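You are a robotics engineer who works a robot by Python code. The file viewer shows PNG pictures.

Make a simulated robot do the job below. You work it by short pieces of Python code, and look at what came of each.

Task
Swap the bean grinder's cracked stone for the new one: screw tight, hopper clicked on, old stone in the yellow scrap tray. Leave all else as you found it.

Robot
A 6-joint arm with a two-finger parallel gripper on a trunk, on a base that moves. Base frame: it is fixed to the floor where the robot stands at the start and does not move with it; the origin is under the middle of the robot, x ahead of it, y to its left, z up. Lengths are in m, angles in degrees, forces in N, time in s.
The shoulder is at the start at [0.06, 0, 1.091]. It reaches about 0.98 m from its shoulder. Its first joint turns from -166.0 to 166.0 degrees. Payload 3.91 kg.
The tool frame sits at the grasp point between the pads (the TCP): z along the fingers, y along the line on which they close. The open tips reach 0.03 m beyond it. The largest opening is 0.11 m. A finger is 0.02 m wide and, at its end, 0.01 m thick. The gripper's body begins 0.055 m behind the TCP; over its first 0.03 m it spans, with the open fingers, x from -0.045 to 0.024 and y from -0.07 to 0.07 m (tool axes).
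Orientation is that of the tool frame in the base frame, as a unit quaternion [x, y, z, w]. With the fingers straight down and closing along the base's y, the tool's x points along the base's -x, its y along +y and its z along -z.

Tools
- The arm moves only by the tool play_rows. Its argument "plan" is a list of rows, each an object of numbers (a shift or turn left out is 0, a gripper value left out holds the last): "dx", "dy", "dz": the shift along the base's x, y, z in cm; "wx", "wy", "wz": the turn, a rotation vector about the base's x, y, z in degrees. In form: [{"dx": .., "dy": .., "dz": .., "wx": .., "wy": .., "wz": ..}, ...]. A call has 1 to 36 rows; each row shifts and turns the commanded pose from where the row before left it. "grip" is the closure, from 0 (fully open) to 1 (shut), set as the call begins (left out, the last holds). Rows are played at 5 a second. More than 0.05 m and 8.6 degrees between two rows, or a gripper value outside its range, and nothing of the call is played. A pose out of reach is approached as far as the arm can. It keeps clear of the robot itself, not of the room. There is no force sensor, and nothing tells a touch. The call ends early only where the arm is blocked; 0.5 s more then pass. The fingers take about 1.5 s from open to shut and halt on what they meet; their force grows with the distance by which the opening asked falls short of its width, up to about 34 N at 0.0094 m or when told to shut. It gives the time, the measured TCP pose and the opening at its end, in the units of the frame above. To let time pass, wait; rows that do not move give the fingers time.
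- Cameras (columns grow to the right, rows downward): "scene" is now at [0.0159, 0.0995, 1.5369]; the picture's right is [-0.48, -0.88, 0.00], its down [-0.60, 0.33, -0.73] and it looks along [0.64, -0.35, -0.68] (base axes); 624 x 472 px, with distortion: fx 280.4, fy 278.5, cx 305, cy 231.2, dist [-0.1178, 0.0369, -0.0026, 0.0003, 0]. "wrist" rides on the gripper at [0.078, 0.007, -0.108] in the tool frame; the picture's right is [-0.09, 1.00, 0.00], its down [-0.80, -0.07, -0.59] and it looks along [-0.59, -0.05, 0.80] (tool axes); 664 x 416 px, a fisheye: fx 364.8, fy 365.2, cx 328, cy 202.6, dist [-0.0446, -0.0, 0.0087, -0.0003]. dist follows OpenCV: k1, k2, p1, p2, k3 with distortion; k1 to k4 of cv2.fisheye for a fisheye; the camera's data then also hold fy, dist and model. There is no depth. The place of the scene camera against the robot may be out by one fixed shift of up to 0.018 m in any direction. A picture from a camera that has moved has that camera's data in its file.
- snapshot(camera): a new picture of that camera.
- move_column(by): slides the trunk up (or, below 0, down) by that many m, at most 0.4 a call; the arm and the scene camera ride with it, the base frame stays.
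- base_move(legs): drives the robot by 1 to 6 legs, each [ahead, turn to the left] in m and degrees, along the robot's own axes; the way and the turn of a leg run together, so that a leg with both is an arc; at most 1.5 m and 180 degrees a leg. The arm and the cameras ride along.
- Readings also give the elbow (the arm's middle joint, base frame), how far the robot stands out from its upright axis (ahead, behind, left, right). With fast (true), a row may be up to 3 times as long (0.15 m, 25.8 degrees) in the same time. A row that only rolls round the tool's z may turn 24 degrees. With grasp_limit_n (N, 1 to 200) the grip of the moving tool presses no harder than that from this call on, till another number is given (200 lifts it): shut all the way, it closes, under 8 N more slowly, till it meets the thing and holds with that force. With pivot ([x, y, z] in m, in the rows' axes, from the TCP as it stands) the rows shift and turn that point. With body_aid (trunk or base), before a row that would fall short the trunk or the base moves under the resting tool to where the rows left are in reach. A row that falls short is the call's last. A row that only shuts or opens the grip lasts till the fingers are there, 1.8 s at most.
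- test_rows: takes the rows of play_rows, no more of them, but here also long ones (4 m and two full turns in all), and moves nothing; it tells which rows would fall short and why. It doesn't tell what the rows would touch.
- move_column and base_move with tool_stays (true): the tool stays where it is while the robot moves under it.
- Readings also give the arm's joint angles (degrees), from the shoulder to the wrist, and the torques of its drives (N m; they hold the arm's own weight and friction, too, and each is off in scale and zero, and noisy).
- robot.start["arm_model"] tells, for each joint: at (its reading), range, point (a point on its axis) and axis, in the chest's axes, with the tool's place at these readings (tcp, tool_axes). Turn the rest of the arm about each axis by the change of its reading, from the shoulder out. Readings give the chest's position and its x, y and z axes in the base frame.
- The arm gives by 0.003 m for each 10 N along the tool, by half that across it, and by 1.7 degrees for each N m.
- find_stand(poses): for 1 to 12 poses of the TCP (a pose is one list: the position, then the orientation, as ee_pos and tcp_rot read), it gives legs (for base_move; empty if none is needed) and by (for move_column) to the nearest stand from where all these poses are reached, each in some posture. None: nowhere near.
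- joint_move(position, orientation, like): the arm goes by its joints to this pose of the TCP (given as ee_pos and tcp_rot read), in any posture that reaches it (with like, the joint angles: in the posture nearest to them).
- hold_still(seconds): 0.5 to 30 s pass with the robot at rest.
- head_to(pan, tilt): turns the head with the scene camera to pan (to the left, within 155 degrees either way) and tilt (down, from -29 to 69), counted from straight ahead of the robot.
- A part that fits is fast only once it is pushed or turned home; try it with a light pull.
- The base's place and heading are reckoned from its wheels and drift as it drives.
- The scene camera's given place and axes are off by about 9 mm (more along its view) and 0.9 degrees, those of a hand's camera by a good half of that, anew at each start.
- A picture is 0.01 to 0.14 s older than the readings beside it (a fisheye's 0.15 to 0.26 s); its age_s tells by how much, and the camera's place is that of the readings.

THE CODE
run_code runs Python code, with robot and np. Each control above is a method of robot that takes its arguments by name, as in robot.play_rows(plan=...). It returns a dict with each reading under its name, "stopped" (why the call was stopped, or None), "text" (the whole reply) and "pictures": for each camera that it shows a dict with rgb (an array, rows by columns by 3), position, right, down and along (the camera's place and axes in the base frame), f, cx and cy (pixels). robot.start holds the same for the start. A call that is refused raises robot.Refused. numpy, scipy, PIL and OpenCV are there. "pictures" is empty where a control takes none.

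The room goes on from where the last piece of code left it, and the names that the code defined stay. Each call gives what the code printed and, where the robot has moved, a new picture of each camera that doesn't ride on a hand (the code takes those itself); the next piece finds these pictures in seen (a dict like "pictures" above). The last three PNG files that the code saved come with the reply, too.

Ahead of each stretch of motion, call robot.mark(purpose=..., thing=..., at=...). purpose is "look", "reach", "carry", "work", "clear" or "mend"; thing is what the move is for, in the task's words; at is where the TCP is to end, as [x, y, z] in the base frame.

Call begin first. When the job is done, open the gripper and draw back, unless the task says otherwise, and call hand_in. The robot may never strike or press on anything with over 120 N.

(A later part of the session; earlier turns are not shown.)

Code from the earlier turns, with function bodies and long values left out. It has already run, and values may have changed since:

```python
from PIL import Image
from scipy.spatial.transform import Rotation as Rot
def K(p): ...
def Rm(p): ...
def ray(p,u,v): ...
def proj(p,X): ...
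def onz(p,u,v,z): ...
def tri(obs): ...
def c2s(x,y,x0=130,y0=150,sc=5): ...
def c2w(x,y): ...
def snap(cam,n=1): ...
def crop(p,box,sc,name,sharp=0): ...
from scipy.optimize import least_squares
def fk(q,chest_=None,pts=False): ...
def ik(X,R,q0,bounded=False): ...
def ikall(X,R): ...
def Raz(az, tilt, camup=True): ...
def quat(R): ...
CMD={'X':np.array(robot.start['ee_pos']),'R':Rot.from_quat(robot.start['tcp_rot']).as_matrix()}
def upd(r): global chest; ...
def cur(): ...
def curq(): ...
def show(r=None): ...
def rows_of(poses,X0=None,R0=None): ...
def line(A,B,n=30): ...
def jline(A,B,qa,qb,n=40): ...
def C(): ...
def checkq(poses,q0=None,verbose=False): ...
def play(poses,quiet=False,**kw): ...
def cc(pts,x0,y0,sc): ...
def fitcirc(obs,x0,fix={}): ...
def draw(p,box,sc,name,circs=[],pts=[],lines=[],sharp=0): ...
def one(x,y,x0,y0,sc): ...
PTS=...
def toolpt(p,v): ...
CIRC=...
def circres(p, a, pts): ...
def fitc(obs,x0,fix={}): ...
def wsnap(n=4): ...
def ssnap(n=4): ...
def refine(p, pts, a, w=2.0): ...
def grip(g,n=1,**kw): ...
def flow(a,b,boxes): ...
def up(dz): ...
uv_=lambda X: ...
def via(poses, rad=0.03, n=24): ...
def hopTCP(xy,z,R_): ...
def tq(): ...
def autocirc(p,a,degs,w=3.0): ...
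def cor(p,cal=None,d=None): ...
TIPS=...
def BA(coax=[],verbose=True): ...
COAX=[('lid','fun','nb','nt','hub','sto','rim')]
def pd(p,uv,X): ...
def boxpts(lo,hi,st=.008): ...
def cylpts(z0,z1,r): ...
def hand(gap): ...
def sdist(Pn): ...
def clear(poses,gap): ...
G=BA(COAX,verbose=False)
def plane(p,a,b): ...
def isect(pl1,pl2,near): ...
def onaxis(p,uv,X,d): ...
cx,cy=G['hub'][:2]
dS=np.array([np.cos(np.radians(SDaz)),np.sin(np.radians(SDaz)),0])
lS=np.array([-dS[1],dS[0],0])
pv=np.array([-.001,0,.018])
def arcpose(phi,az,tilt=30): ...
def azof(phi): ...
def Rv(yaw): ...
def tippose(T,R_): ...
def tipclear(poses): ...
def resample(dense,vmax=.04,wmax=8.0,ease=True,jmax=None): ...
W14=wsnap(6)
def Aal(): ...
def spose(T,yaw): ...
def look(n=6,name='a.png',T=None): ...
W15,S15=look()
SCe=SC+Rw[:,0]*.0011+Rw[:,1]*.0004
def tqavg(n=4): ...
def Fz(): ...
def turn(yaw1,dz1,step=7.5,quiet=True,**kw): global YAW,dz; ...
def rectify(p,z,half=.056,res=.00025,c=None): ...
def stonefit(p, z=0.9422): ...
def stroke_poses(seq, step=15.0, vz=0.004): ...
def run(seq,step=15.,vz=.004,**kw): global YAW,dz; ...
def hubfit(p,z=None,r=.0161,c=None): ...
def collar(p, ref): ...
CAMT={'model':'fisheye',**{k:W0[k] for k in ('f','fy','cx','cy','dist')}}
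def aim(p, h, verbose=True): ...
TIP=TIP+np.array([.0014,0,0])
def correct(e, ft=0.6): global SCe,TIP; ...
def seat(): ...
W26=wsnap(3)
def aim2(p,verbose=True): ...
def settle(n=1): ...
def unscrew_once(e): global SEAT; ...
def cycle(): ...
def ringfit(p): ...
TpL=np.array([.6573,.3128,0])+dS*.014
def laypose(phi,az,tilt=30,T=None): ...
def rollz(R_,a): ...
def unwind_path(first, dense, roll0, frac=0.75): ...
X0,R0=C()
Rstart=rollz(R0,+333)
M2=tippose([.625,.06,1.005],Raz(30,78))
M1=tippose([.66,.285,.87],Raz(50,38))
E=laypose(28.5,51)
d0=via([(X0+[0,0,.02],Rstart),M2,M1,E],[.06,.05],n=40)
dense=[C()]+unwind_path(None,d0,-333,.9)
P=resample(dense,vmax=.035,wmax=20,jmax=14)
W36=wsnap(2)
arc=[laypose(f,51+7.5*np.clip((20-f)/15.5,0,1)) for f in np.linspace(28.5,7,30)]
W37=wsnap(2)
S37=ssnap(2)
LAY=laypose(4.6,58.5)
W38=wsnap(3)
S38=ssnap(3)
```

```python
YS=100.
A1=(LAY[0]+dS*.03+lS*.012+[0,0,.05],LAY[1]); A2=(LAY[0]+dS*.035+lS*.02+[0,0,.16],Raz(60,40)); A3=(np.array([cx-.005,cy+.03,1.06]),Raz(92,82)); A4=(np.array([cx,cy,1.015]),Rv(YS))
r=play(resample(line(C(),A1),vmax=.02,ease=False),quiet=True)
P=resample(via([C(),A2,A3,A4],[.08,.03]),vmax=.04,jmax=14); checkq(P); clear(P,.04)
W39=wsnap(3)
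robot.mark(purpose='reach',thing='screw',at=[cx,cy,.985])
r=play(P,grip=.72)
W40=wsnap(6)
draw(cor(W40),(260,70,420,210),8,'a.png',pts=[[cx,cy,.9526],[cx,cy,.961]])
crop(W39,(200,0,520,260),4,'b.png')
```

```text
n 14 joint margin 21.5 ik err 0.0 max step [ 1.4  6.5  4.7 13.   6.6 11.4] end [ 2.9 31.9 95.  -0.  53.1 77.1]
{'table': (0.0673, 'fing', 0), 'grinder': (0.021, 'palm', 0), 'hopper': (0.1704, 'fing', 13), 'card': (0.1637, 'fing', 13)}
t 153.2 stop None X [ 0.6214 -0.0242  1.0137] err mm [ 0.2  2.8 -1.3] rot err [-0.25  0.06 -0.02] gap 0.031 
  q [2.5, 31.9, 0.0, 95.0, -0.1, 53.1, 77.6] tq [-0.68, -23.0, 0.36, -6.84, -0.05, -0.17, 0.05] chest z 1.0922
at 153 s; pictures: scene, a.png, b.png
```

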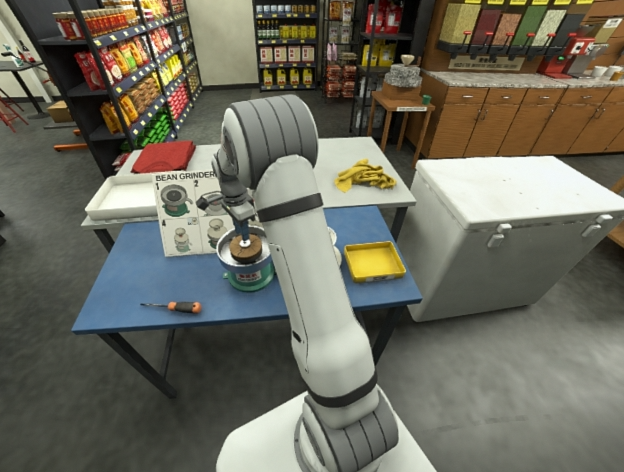

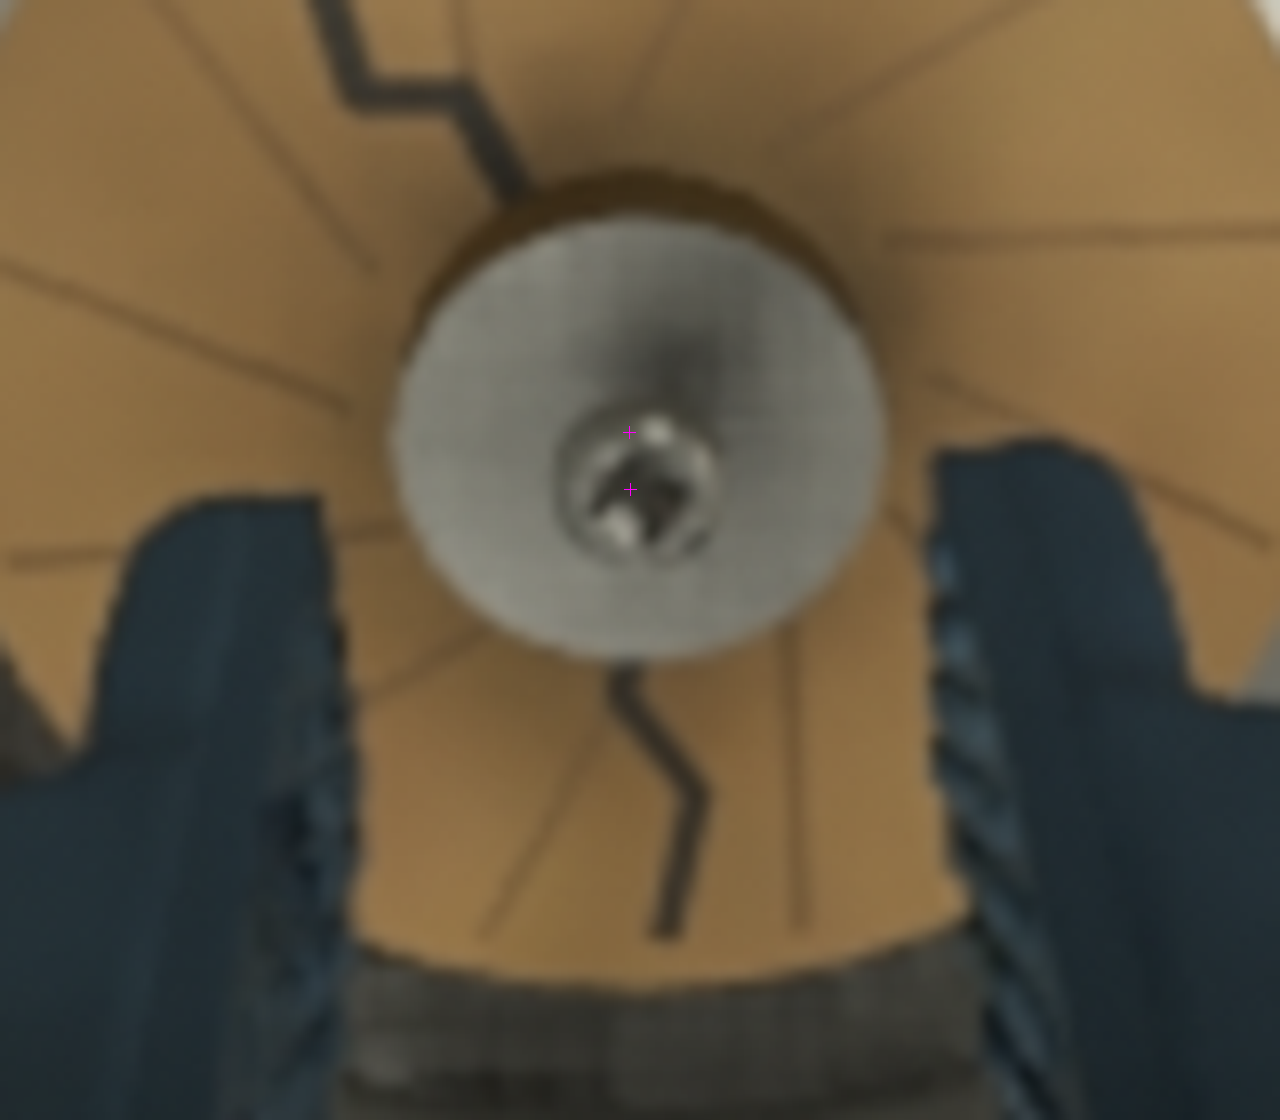

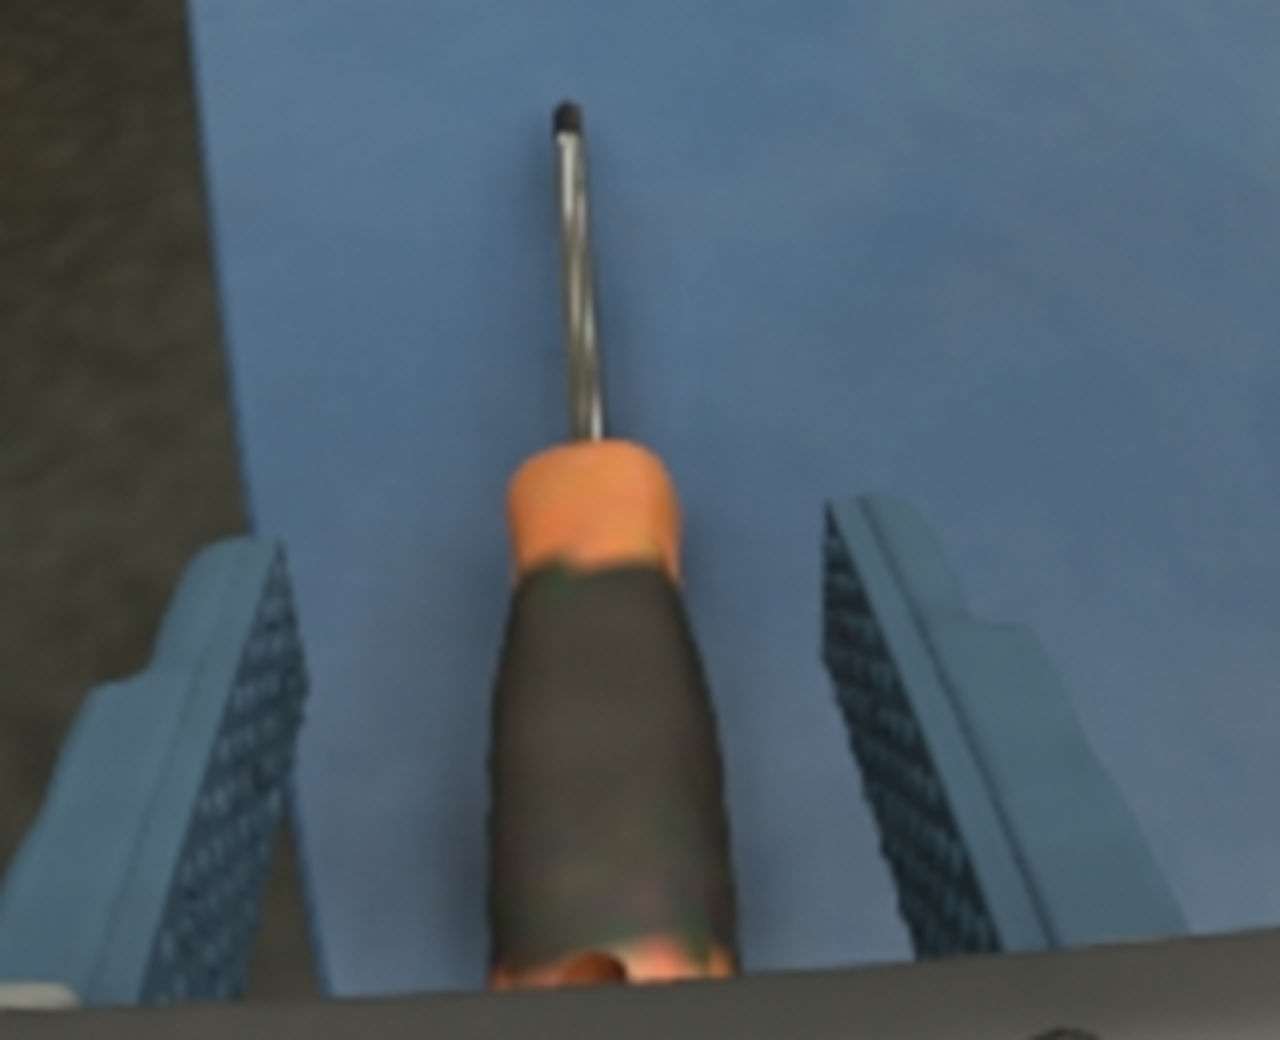

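```python
h40=refine(W40,cc([(392,440),(415,335),(480,262),(560,225),(640,214),(740,232),(820,285),(870,360),(886,440),(865,535),(800,610),(720,652),(560,652),(480,612),(415,535)],260,70,8),G['hub'],1.2)
CIRC['hub'][1].append((W40,h40))
def hubpts(p):
    a,rms=hubfit(p); th=np.radians(np.arange(0,360,36)); uv=proj(cor(p),np.c_[a[0]+.016*np.cos(th),a[1]+.016*np.sin(th),np.full(len(th),a[2])])
    uv=proj(cor(p),np.c_[a[0]+a[3]*np.cos(th),a[1]+a[3]*np.sin(th),np.full(len(th),a[2])]); return [tuple(u) for u in uv]
CIRC['hub'][1].append((W14,refine(W14,cc([(510,390),(550,298),(645,262),(740,298),(781,390),(740,482),(660,517)],260,0,8),G['hub'],1.)))
CIRC['hub'][1].append((W15,hubpts(W15)))
# the stone's outline in the close view
a=G['sto']; s40=autocirc(W40,a,np.r_[np.arange(30,171,14),[270,280,290]],4.); print(fitc([(W40,s40)],a,{'r':a[3]}))
CIRC['sto'][1].append((W40,s40))
CIRC['sto'][1].append((W14,autocirc(W14,a,np.r_[np.arange(50,150,14),np.arange(235,335,14)],2.)))
PTS['stonehole'].append((W14,c2w(1118,23)))
G=BA(COAX,verbose=False); print(G['stonehole'],G['block'])
draw(cor(W40),(200,0,520,260),4,'a.png',circs=[G['hub'],G['sto']])
```

```text
(array([ 0.6219, -0.0268,  0.9412,  0.0494]), 2.02)
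w [-4.0641  3.1194  1.6018] [-0.3327 -0.4339 -0.5443] sd [0.4122 0.4492 0.6388] [0.1225 0.0918 0.1151]
s [ -3.4294 -13.5116 -15.6609] [ 0.0819  0.518  -0.5348]
lid [ 0.6215 -0.0274  0.9481  0.0877] sd [0.5 0.5 0.8 0.3] rms 1.1
fun [ 0.6214 -0.0272  1.0499  0.0618] sd [0.6 0.5 0.7 0.3] rms 0.71
nb [ 0.6216 -0.0275  0.9766  0.0269] sd [0.6 0.5 1.  0.5] rms 0.58
nt [ 0.6214 -0.0273  1.0078  0.0289] sd [0.6 0.5 1.1 1.1] rms 0.67
hub [ 0.6216 -0.0274  0.9541  0.0158] sd [0.5 0.5 1.1 0.1] rms 0.44
sto [ 0.6216 -0.0273  0.941   0.0496] sd [0.5 0.5 1.2 0.3] rms 1.4
rim [ 0.6213 -0.0273  0.945   0.0878] sd [0.6 0.5 1.4 0.7] rms 0.69
known [ 0.2  0.1  0.1  0.4  0.5 -1.2  0.   0.8 -0.5 -1.2  1.1  0.6] tips [-0.6 -1.4  0.9 -0.3 -0.2 -0.6 -0.4  1. ]
[ 0.7273 -0.3354  0.8238] [ 0.4697 -0.1178  0.8092]
at 153 s; pictures: a.png
```

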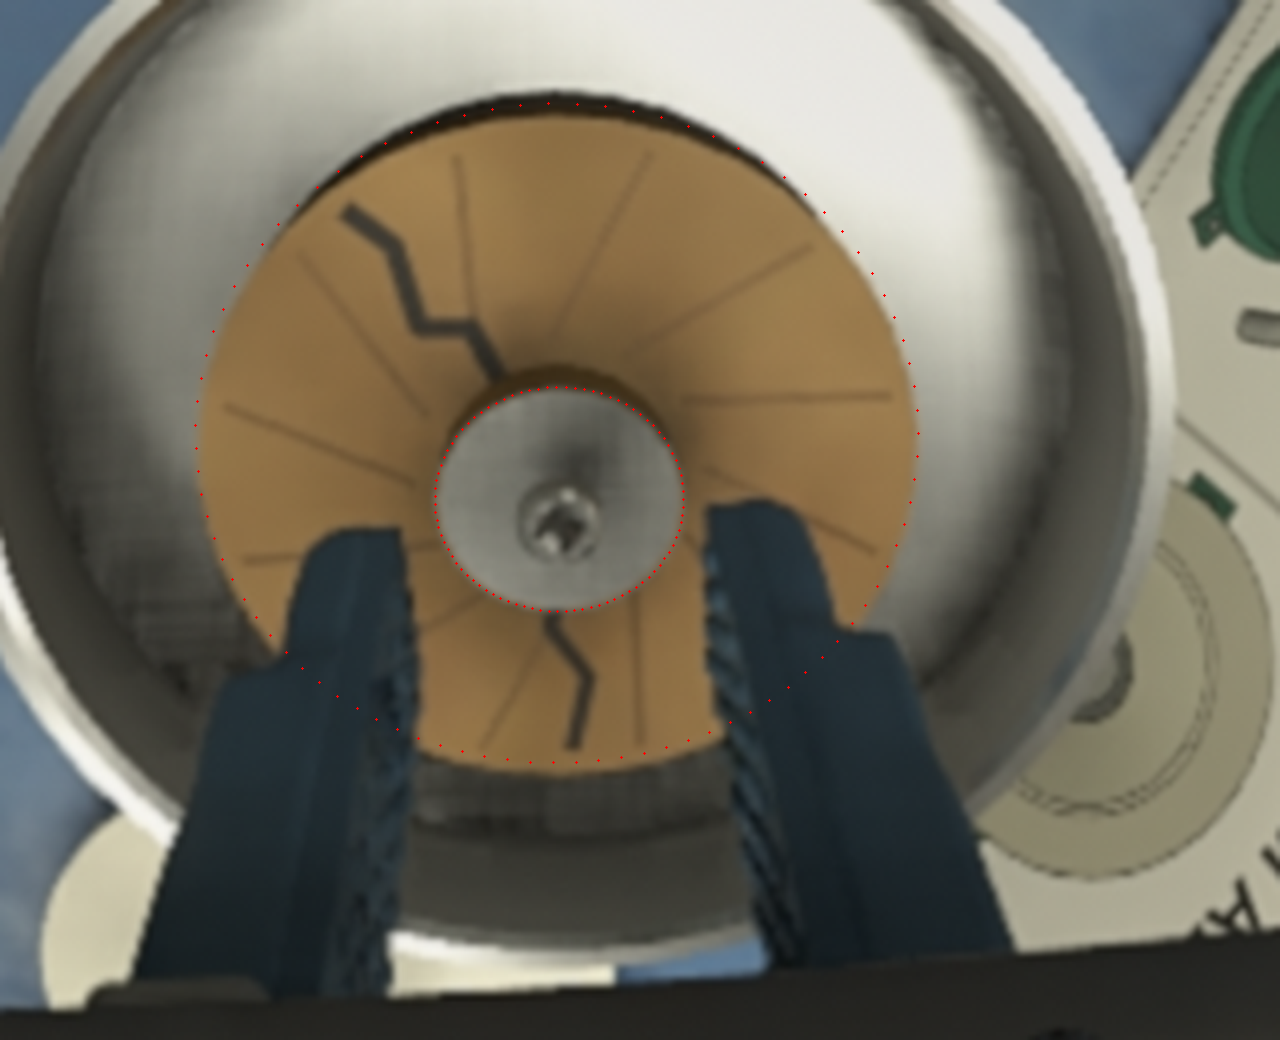

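```python
s40=refine(W40,cc([(200,430),(215,330),(260,250),(380,158),(470,123),(560,113),(660,126),(750,168),(850,262),(900,360),(915,450),(905,530),(210,540),(450,757),(560,775),(680,755)],200,0,4),G['sto'],1.2)
CIRC['sto'][1][2]=(W40,s40)
TIPS+=[([.01,-.0155,.03],one(320,495,260,70,8)),([.01,.0155,.03],one(935,452,260,70,8))]
G=BA(COAX,verbose=False); CT=cor(CAMT)
def toolhit(px,L):
    o,d=ray(CT,*px); return o+d*(L-o[2])/d[2]
def toolcirc(pts,r,L0):
    s=least_squares(lambda v:circres(CT,[v[0],v[1],v[2],r],pts),[0,0,L0],x_scale=.002); return s.x,np.sqrt(np.mean(s.fun**2))
print(proj(CT,[[.01,-.0155,.03],[.01,.0155,.03]]),TIPS[-2:])
hh=toolcirc(h40,G['hub'][3],.06);print('hub in tool',hh, 'stone',toolcirc(s40,G['sto'][3],.07))
print('head',toolhit(one(637,487,260,70,8),hh[0][2]-.0072))
```

```text
w [-4.1188  2.828   1.4746] [-0.3456 -0.4237 -0.5123] sd [0.3849 0.4127 0.6306] [0.1208 0.0907 0.1128]
s [ -3.6716 -13.5299 -15.1949] [ 0.0934  0.5371 -0.5034]
lid [ 0.6215 -0.0275  0.9484  0.0877] sd [0.5 0.5 0.8 0.4] rms 1.11
fun [ 0.6214 -0.0274  1.0502  0.0617] sd [0.6 0.5 0.7 0.3] rms 0.71
nb [ 0.6216 -0.0276  0.977   0.0269] sd [0.6 0.5 0.9 0.5] rms 0.58
nt [ 0.6215 -0.0275  1.0081  0.0289] sd [0.6 0.6 1.1 1.1] rms 0.67
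hub [ 0.6216 -0.0274  0.9524  0.016 ] sd [0.5 0.5 1.1 0.1] rms 0.39
sto [ 0.6216 -0.0276  0.9424  0.0493] sd [0.5 0.5 1.1 0.3] rms 0.48
rim [ 0.6214 -0.0275  0.9452  0.0877] sd [0.6 0.5 1.4 0.6] rms 0.7
known [ 0.2  0.2  0.1  0.5  0.5 -1.1  0.   0.9 -0.5 -1.1  1.1  0.7] tips [-0.5 -0.8  1.   0.3 -0.3 -0.  -0.5  1.5  1.3 -1.1 -1.8 -0.7]
[[301.7759 131.7825]
 [375.5192 126.818 ]] [([0.01, -0.0155, 0.03], (299.5625, 131.4375)), ([0.01, 0.0155, 0.03], (376.4375, 126.0625))]
hub in tool (array([-0.004 , -0.0001,  0.0642]), np.float64(0.20784683520775607)) stone (array([-0.0034, -0.    ,  0.0725]), np.float64(0.3690880116162308))
head [-0.0035 -0.0003  0.057 ]
at 153 s; pictures: none, as the robot has not moved
```

```python
cx,cy=G['hub'][:2]; ZH=G['hub'][2]
def tmove(v,R=None): return (CMD['X']+CMD['R']@np.array(v),CMD['R'].copy() if R is None else R)
E=tmove([-.0033,-.0003,.0303])
robot.mark(purpose='reach',thing='screw',at=E[0].tolist())
r=play(resample(line(C(),E),vmax=.009),grip=.8)
W41=wsnap(4)
draw({**CT,'rgb':W41['rgb']},(280,90,400,210),9,'a.png',pts=[[0,0,.0325],[0,0,.0253]])
```

```text
t 154.8 stop None X [ 0.6211 -0.0294  0.9852] err mm [-0.4  0.9  0.5] rot err [-0.25  0.06 -0.02] gap 0.0217 
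  q [2.9, 34.1, 0.0, 96.4, -0.1, 49.6, 77.2] tq [-0.37, -23.12, 0.34, -6.64, 0.02, -0.22, 0.1] chest z 1.0922
at 155 s; pictures: scene, a.png
```

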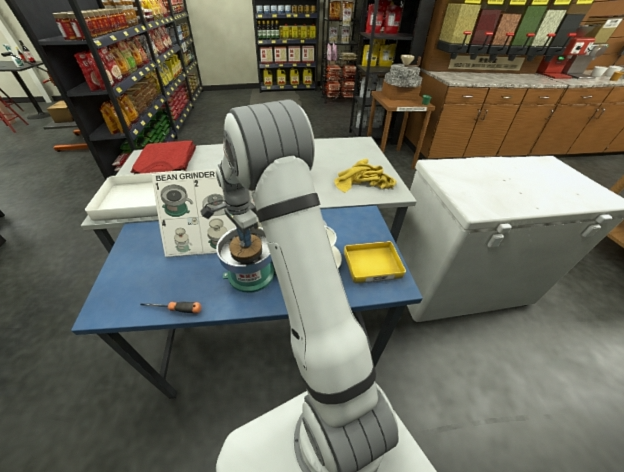

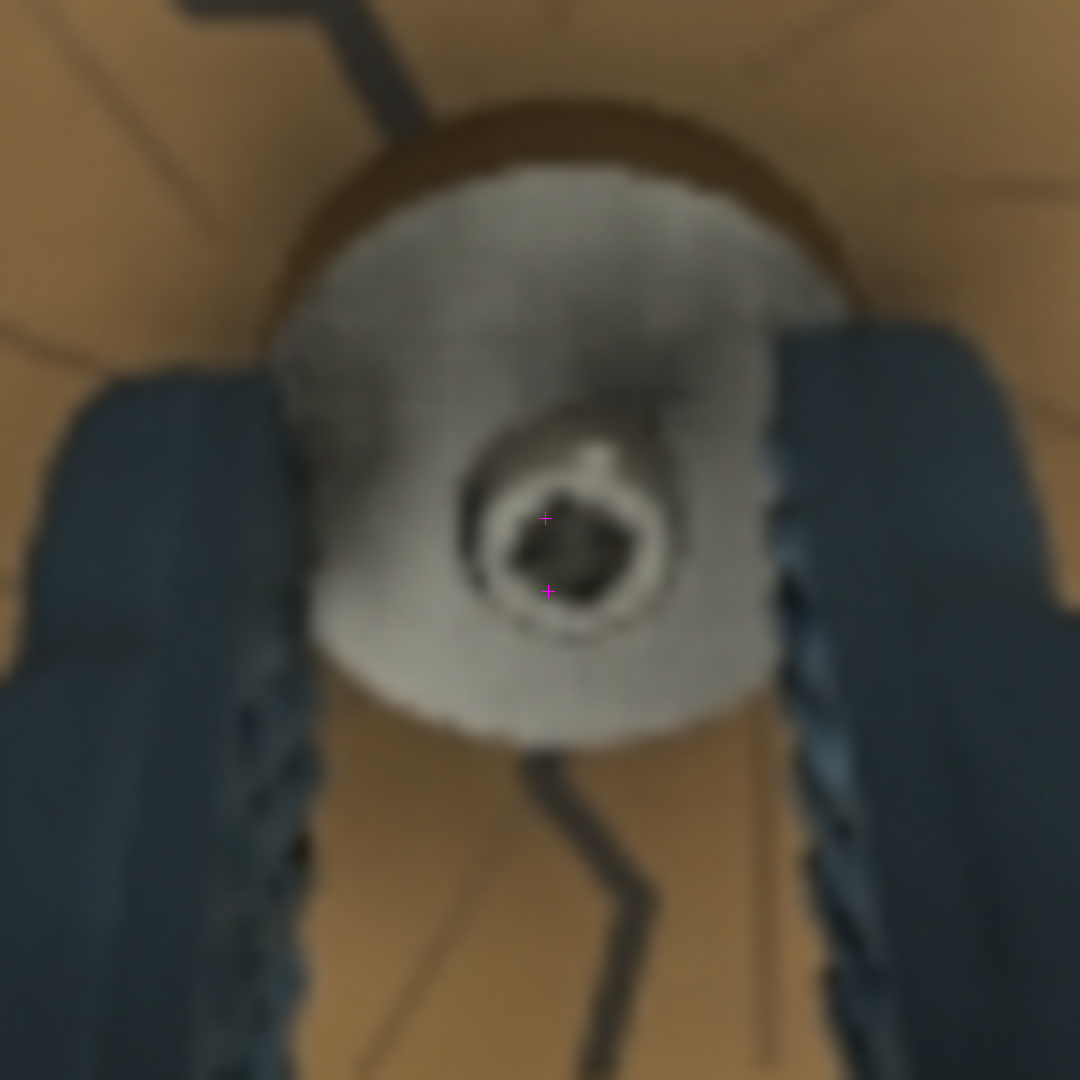

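```python
h41=refine(W41,cc([(290,320),(350,245),(450,185),(570,165),(690,180),(780,225),(840,290),(325,645),(400,705),(480,737),(600,748),(690,730),(765,692)],280,90,9),G['hub'],1.)
hh=toolcirc(h41,.016,.033);print(hh)
u=proj(CT,[[0,0,.0425]]);crop(W41,(200,0,520,260),4,'a.png')
th=np.radians(np.r_[-80:81:16]); 
a=[hh[0][0],hh[0][1],hh[0][2]+.01,.0493]; uv=proj(CT,np.c_[a[0]+a[3]*np.cos(th),a[1]+a[3]*np.sin(th),np.full(len(th),a[2])])
draw({**CT,'rgb':W41['rgb']},(200,0,520,260),4,'a.png',circs=[a,[*hh[0],.016]])
```

```text
(array([0.0014, 0.0014, 0.0349]), np.float64(0.15226241301694388))
at 155 s; pictures: a.png
```

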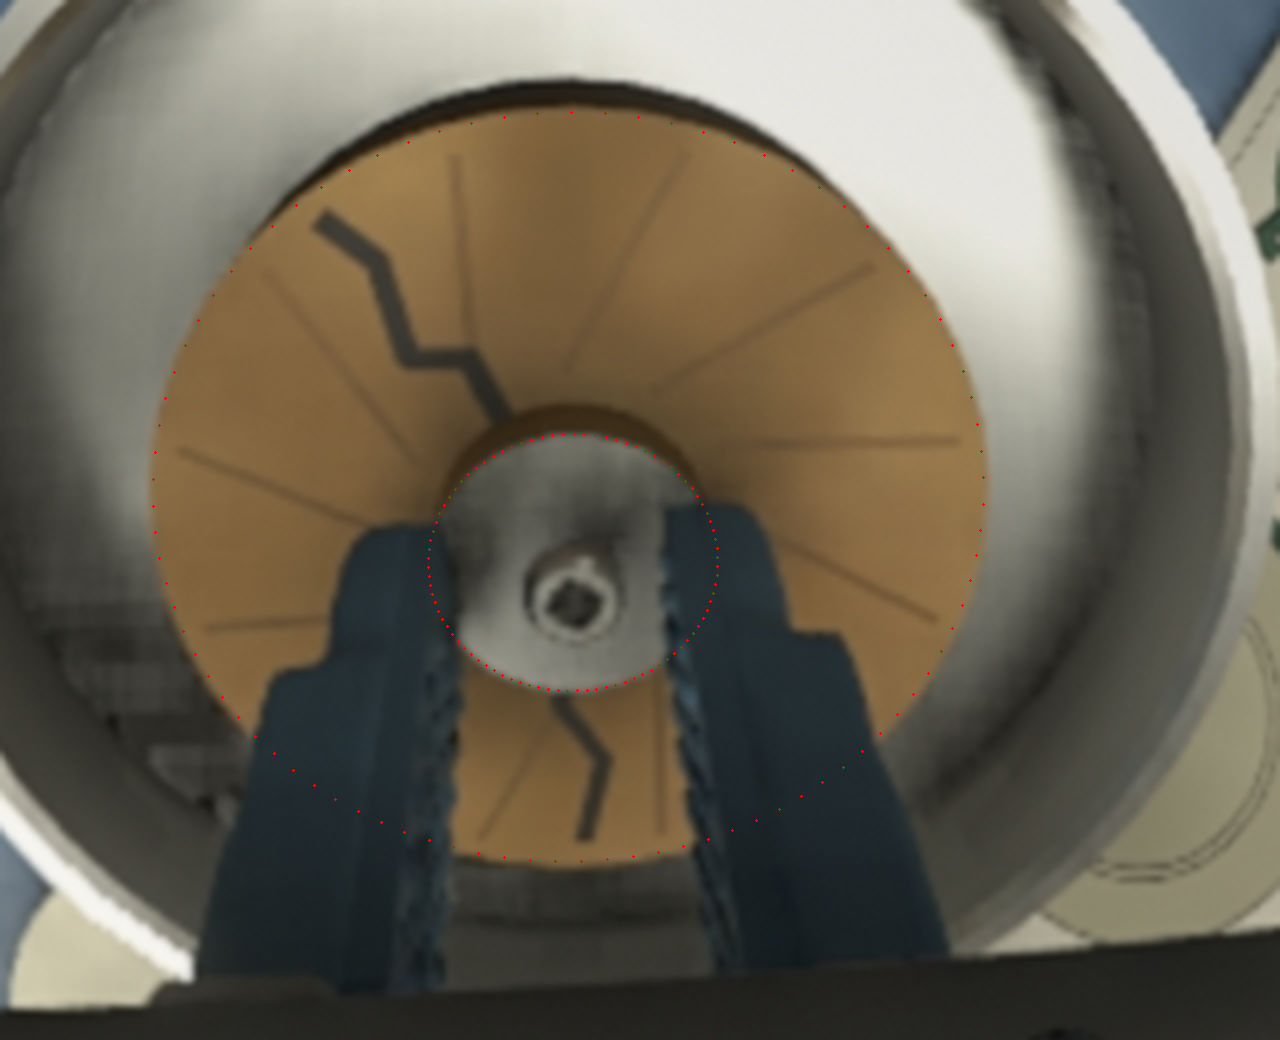

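```python
r=play([tmove([.0012,.0011,.001])],quiet=True)
grip(1.0,grasp_limit_n=8.0)
W42=wsnap(4); SCREWGRASP=C(); T1=tq()
robot.mark(purpose='carry',thing='screw',at=[.727,-.335,.86])
r=play(resample(line(C(),up(.004)),vmax=.002,ease=False)); print(tq()-T1)
W43=wsnap(4)
Image.fromarray(np.hstack([np.array(Image.fromarray(w['rgb']).crop((295,95,385,205)).resize((720,880),Image.LANCZOS)) for w in (W42,W43)])).save('a.png')
```

```text
t 156.7 stop None X [ 0.6217 -0.0282  0.9848] err mm [-0.7  0.7  1.1] rot err [-0.25  0.06 -0.18] gap 0.0099 
  q [2.8, 34.3, 0.0, 96.2, -0.1, 49.6, 77.4] tq [-0.65, -23.55, 0.33, -6.52, 0.06, -0.05, 0.11] chest z 1.0922
t 157.6 stop None X [ 0.6217 -0.0265  0.9871] err mm [-0.7  2.4 -0.6] rot err [-0.25  0.06 -0.02] gap 0.0099 
  q [2.7, 34.1, 0.0, 96.0, -0.1, 49.9, 77.4] tq [-0.41, -23.44, 0.42, -7.01, 0.02, -0.03, 0.09] chest z 1.0922
[ 0.24  0.11 -0.49 -0.04  0.02 -0.02]
at 158 s; pictures: scene, a.png
```

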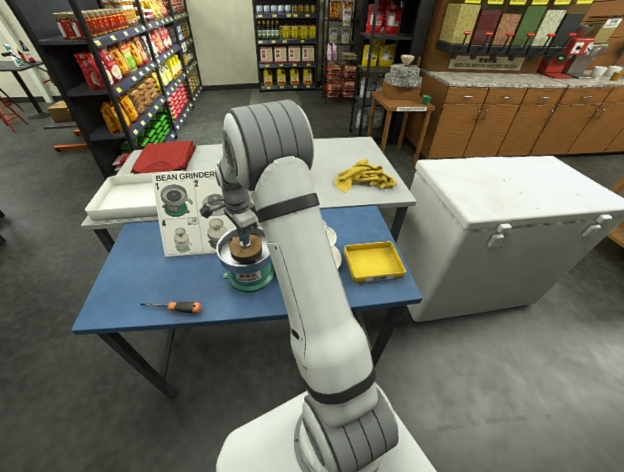

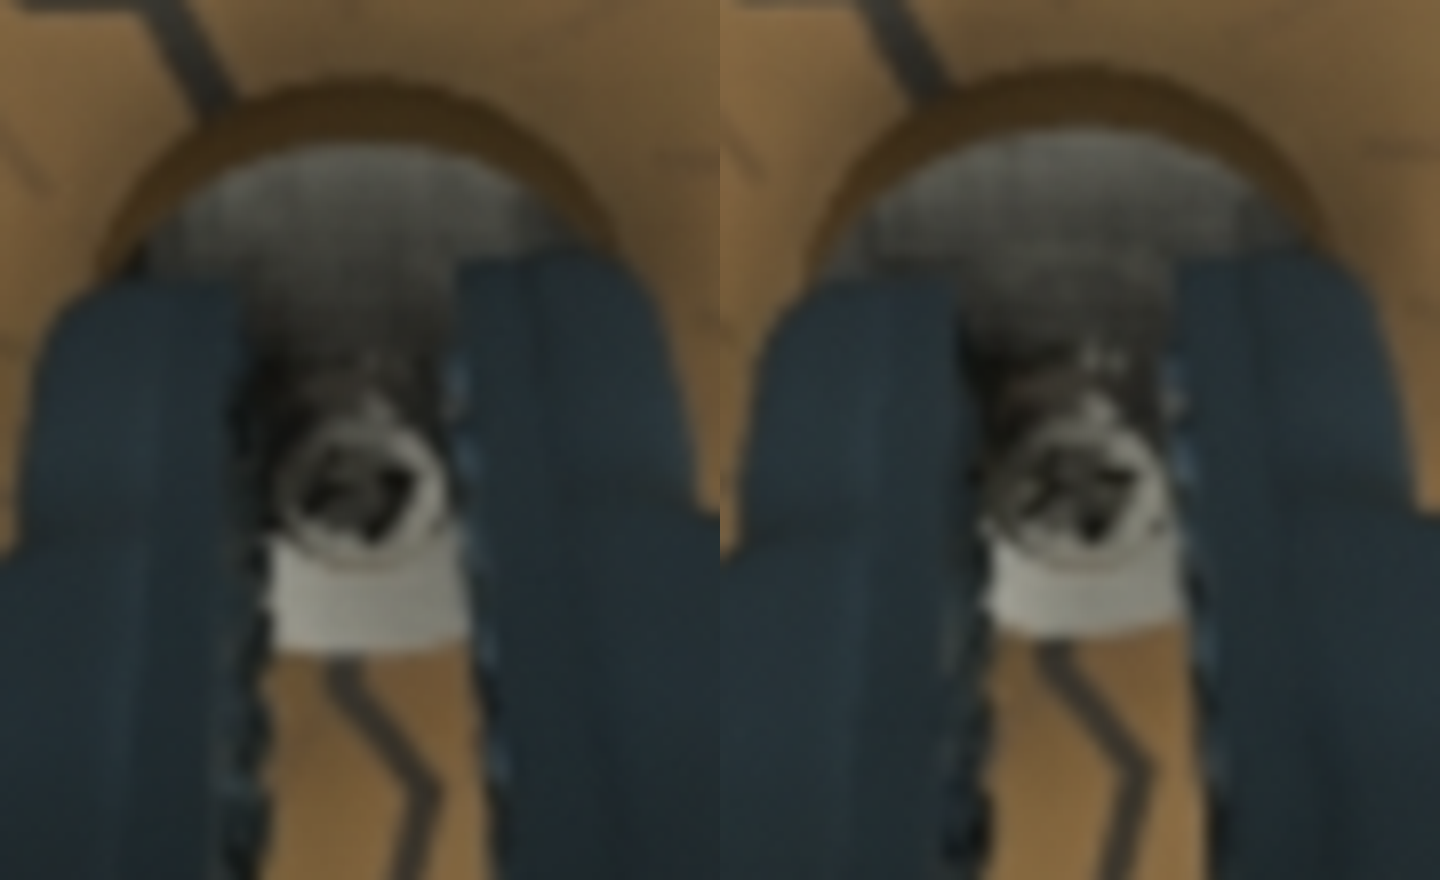

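```python
r=play(resample(line(C(),up(.028)),vmax=.008))
W44=wsnap(8)
crop(W44,(290,75,390,185),10,'a.png')
a=np.array(Image.open('a.png')).astype(float); Image.fromarray(np.clip(255*(a/255)**.6*1.15,0,255).astype(np.uint8)).save('a.png')
```

```text
t 159.2 stop None X [ 0.6221 -0.0281  1.0176] err mm [-0.3  0.8  1.9] rot err [-0.16 -0.01 -0.02] gap 0.0099 
  q [2.8, 31.8, 0.0, 94.7, -0.1, 53.5, 77.3] tq [-0.17, -22.32, 0.33, -7.23, 0.05, -0.08, 0.07] chest z 1.0922
at 159 s; pictures: scene, a.png
```

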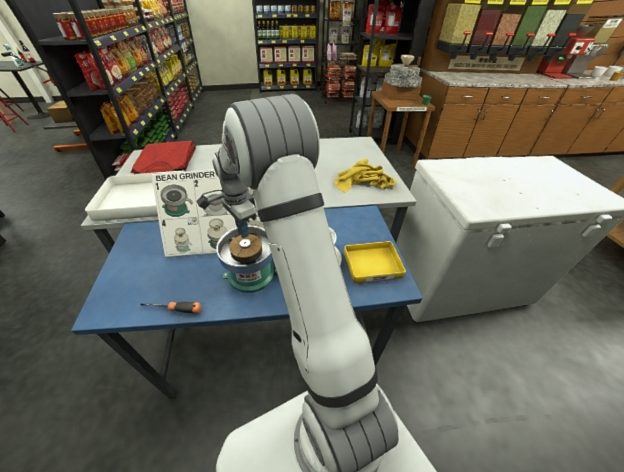

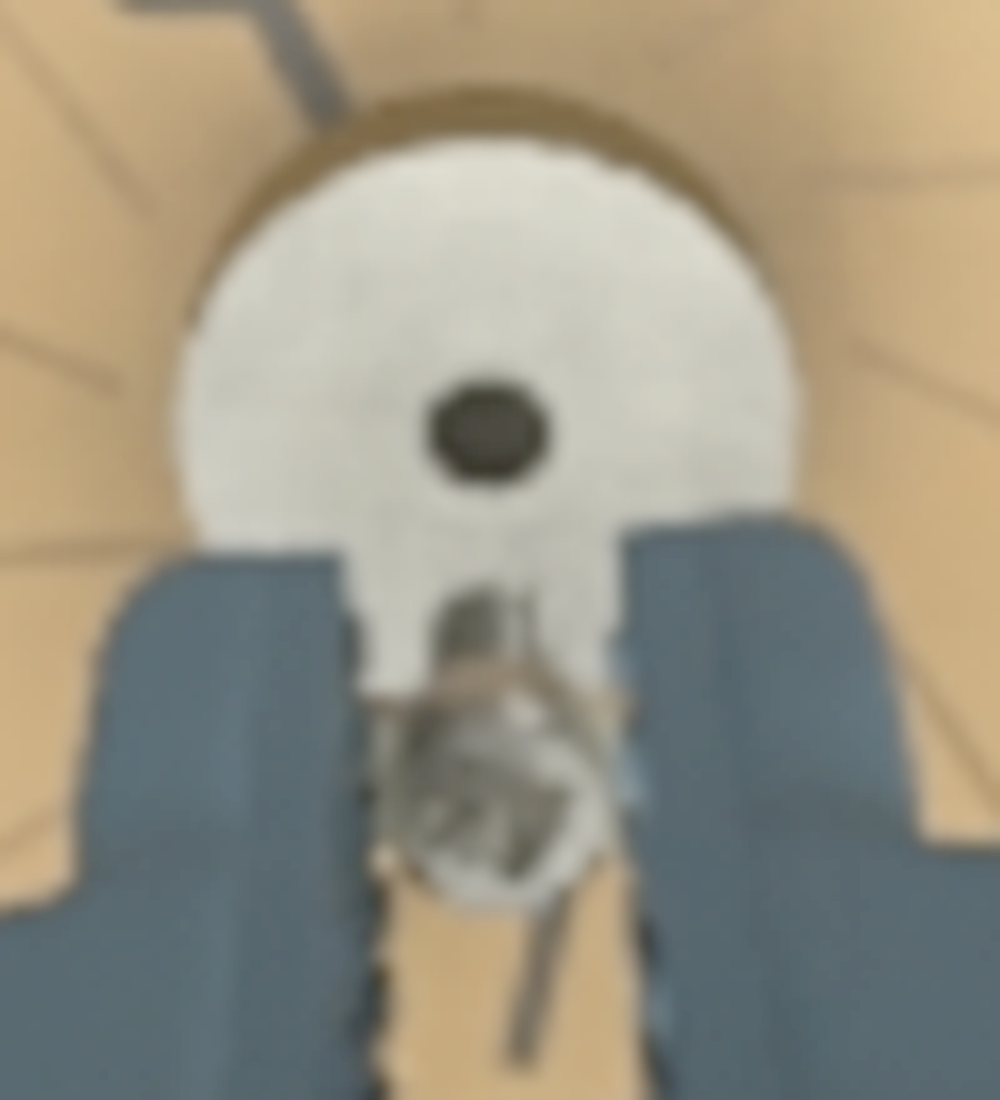

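```python
_sd=sdist
def sdist(Pn):
    D=_sd(Pn); seg=np.array([[.590,-.108,.922],[.583,-.128,.918],[.579,-.141,.90],[.579,-.143,.884]])
    D['spout']=np.min([np.linalg.norm(Pn-s,axis=1) for s in seg],0)-.011; return D
STIP=toolhit(one(486,633,290,75,10),.040); print('screw tip in tool',STIP)
YB=100.
E=(np.array([.4697,-.1178,.8092+.022])-Rv(YB)@STIP,Rv(YB))
P=resample(via([C(),(np.array([.468,-.125,1.02]),Rv(YB)),E],[.075]),vmax=.04); checkq(P); clear(P+[(E[0]-[0,0,.03],E[1])],.03)
robot.mark(purpose='carry',thing='screw',at=(E[0]-[0,0,.028]).tolist())
r=play(P)
W45=wsnap(6)
draw(cor(W45),(260,50,420,190),8,'a.png',pts=[G['block']])
```

```text
screw tip in tool [ 0.0009 -0.0007  0.04  ]
n 10 joint margin 22.8 ik err 0.0 max step [3.1 4.7 5.8 0.  5.8 3.1] end [ 16.2  33.6 124.2  -0.   22.2  63.8]
{'table': (0.0122, 'fing', 10), 'grinder': (0.0238, 'palm', 9), 'hopper': (0.052, 'palm', 10), 'card': (0.1706, 'palm', 0), 'spout': (0.0323, 'palm', 10)}
t 161.6 stop None X [ 0.4703 -0.1171  0.8719] err mm [-0.2  1.4  0.7] rot err [-0.25  0.06 -0.02] gap 0.0099 
  q [15.8, 33.3, 0.0, 124.4, -0.3, 22.4, 64.6] tq [-0.08, -19.9, 0.44, -3.84, 0.05, -0.22, 0.05] chest z 1.0922
at 162 s; pictures: scene, a.png
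```

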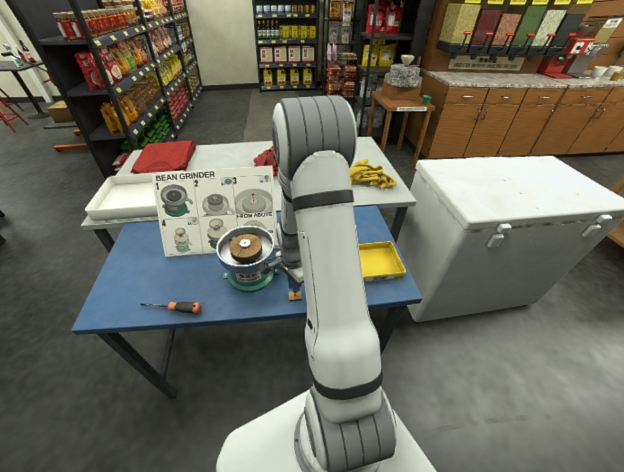

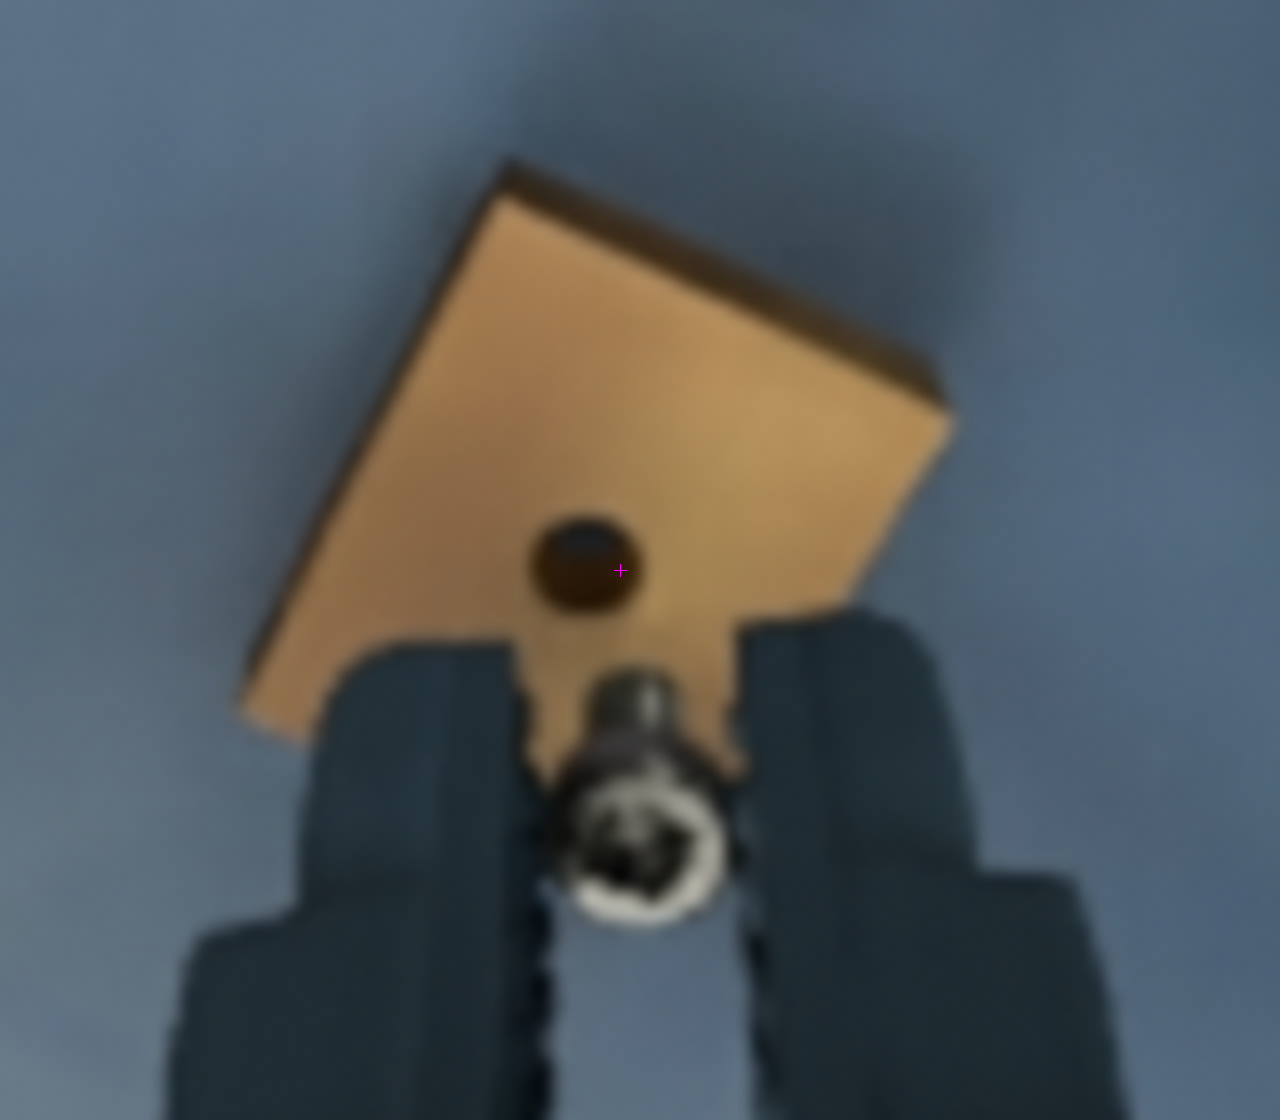

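```python
PTS['block'].append((W45,one(586,565,260,50,8)))
G=BA(COAX,verbose=False); CT=cor(CAMT); print(G['block'])
STIP=toolhit(one(635,705,260,50,8),.040); ZB=.8082
def Ltool(z): return (CMD['X'][2]+cur()[0][2])/2-z
hb=toolhit(one(586,565,260,50,8),Ltool(ZB)); print(STIP,hb)
E=tmove(hb-STIP-[0,0,.003]); r=play(resample(line(C(),E),vmax=.007))
W46=wsnap(6)
draw({**CT,'rgb':W46['rgb']},(300,100,380,180),14,'a.png',circs=[[STIP[0],STIP[1],.043,.0035]],pts=[STIP])
```

```text
w [-4.1008  2.9416  1.4556] [-0.3122 -0.4223 -0.5036] sd [0.3862 0.4053 0.6356] [0.1186 0.0911 0.1122]
s [ -3.9381 -13.8264 -16.1951] [ 0.0667  0.5652 -0.5043]
lid [ 0.6215 -0.0275  0.9483  0.0878] sd [0.5 0.5 0.8 0.3] rms 1.11
fun [ 0.6215 -0.0273  1.0501  0.0618] sd [0.6 0.5 0.7 0.3] rms 0.7
nb [ 0.6216 -0.0276  0.9768  0.0269] sd [0.6 0.5 0.9 0.5] rms 0.59
nt [ 0.6215 -0.0274  1.008   0.0289] sd [0.6 0.5 1.1 1.1] rms 0.67
hub [ 0.6216 -0.0274  0.9523  0.016 ] sd [0.5 0.5 1.1 0.1] rms 0.39
sto [ 0.6216 -0.0276  0.9423  0.0493] sd [0.5 0.5 1.1 0.3] rms 0.47
rim [ 0.6214 -0.0274  0.9451  0.0878] sd [0.6 0.5 1.4 0.6] rms 0.69
known [ 0.1  0.2  0.   0.5  0.4 -1.1 -0.   0.9 -0.5 -1.2  1.1  0.6] tips [-0.6 -0.8  0.9  0.3 -0.4 -0.1 -0.6  1.4  1.3 -1.2 -1.9 -0.7]
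[ 0.4682 -0.1177  0.8102]
[ 0.0009 -0.0003  0.04  ] [-0.0004 -0.0032  0.0634]
t 162.8 stop None X [ 0.4675 -0.1185  0.8515] err mm [-0.4  1.8  0.6] rot err [-0.25  0.06 -0.02] gap 0.0099 
  q [16.2, 36.1, 0.0, 124.5, -0.2, 19.5, 64.1] tq [-0.27, -19.87, 0.3, -3.11, 0.02, -0.2, 0.06] chest z 1.0922
at 163 s; pictures: scene, a.png
```

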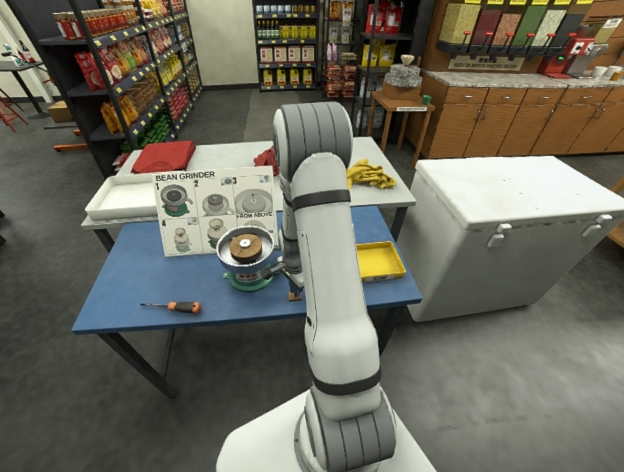

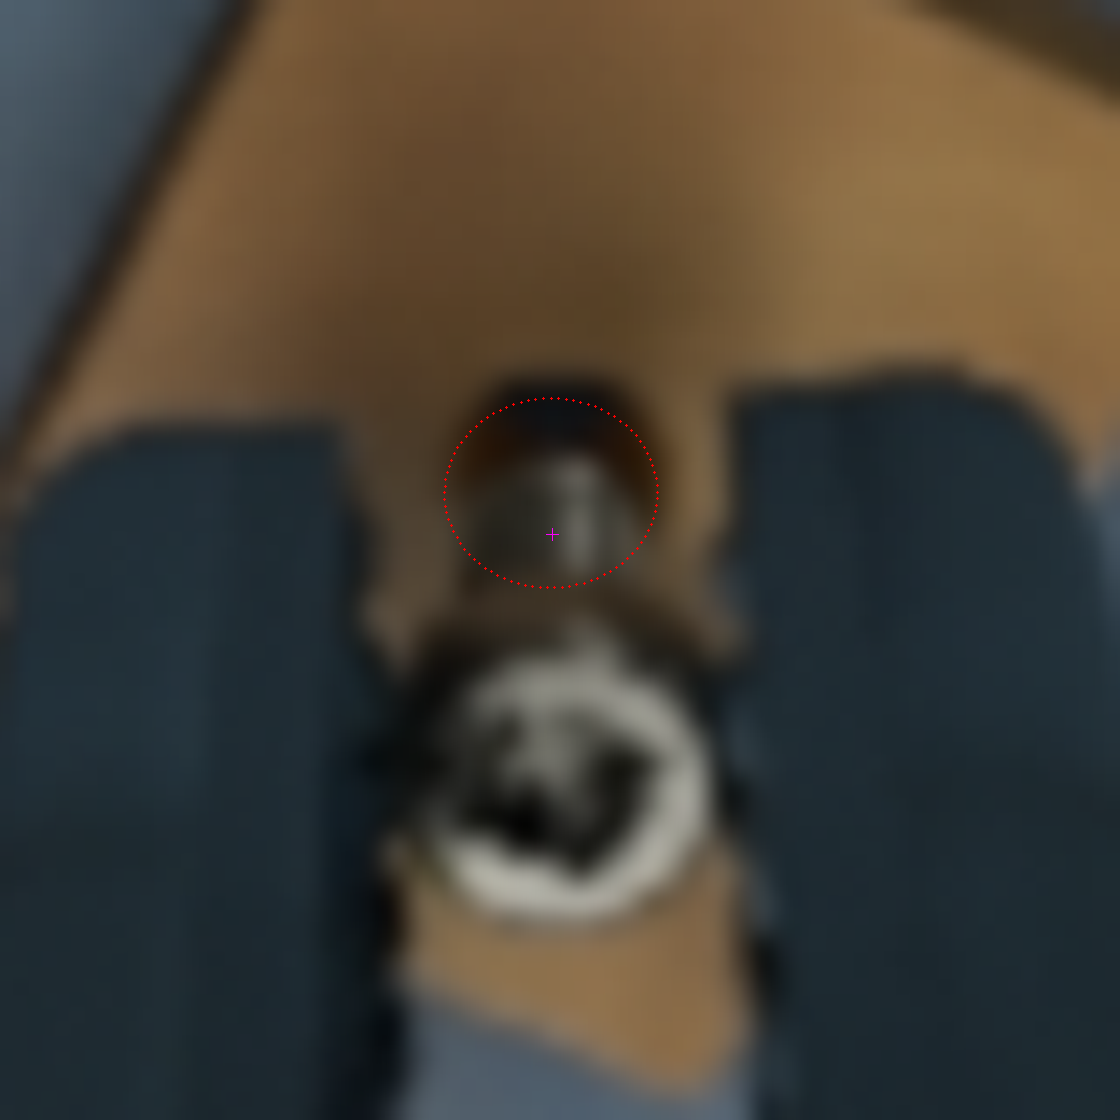

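```python
T1=tq()
r=play([tmove([.0006,.0003,.002]),tmove([.0006,.0003,.004]),tmove([.0006,.0003,.0055])]); print(tq()-T1)
W47=wsnap(6)
crop(W47,(300,100,380,180),14,'a.png')
```

```text
t 163.6 stop None X [ 0.4686 -0.1183  0.845 ] err mm [ 0.5  1.4 -0.4] rot err [-0.25  0.06 -0.02] gap 0.0099 
  q [16.1, 36.8, 0.0, 124.5, -0.3, 18.8, 64.2] tq [-0.48, -20.24, 0.3, -3.66, -0.06, -0.21, 0.12] chest z 1.0922
[-0.21 -0.37 -0.55 -0.08 -0.01  0.06]
at 164 s; pictures: scene, a.png
```

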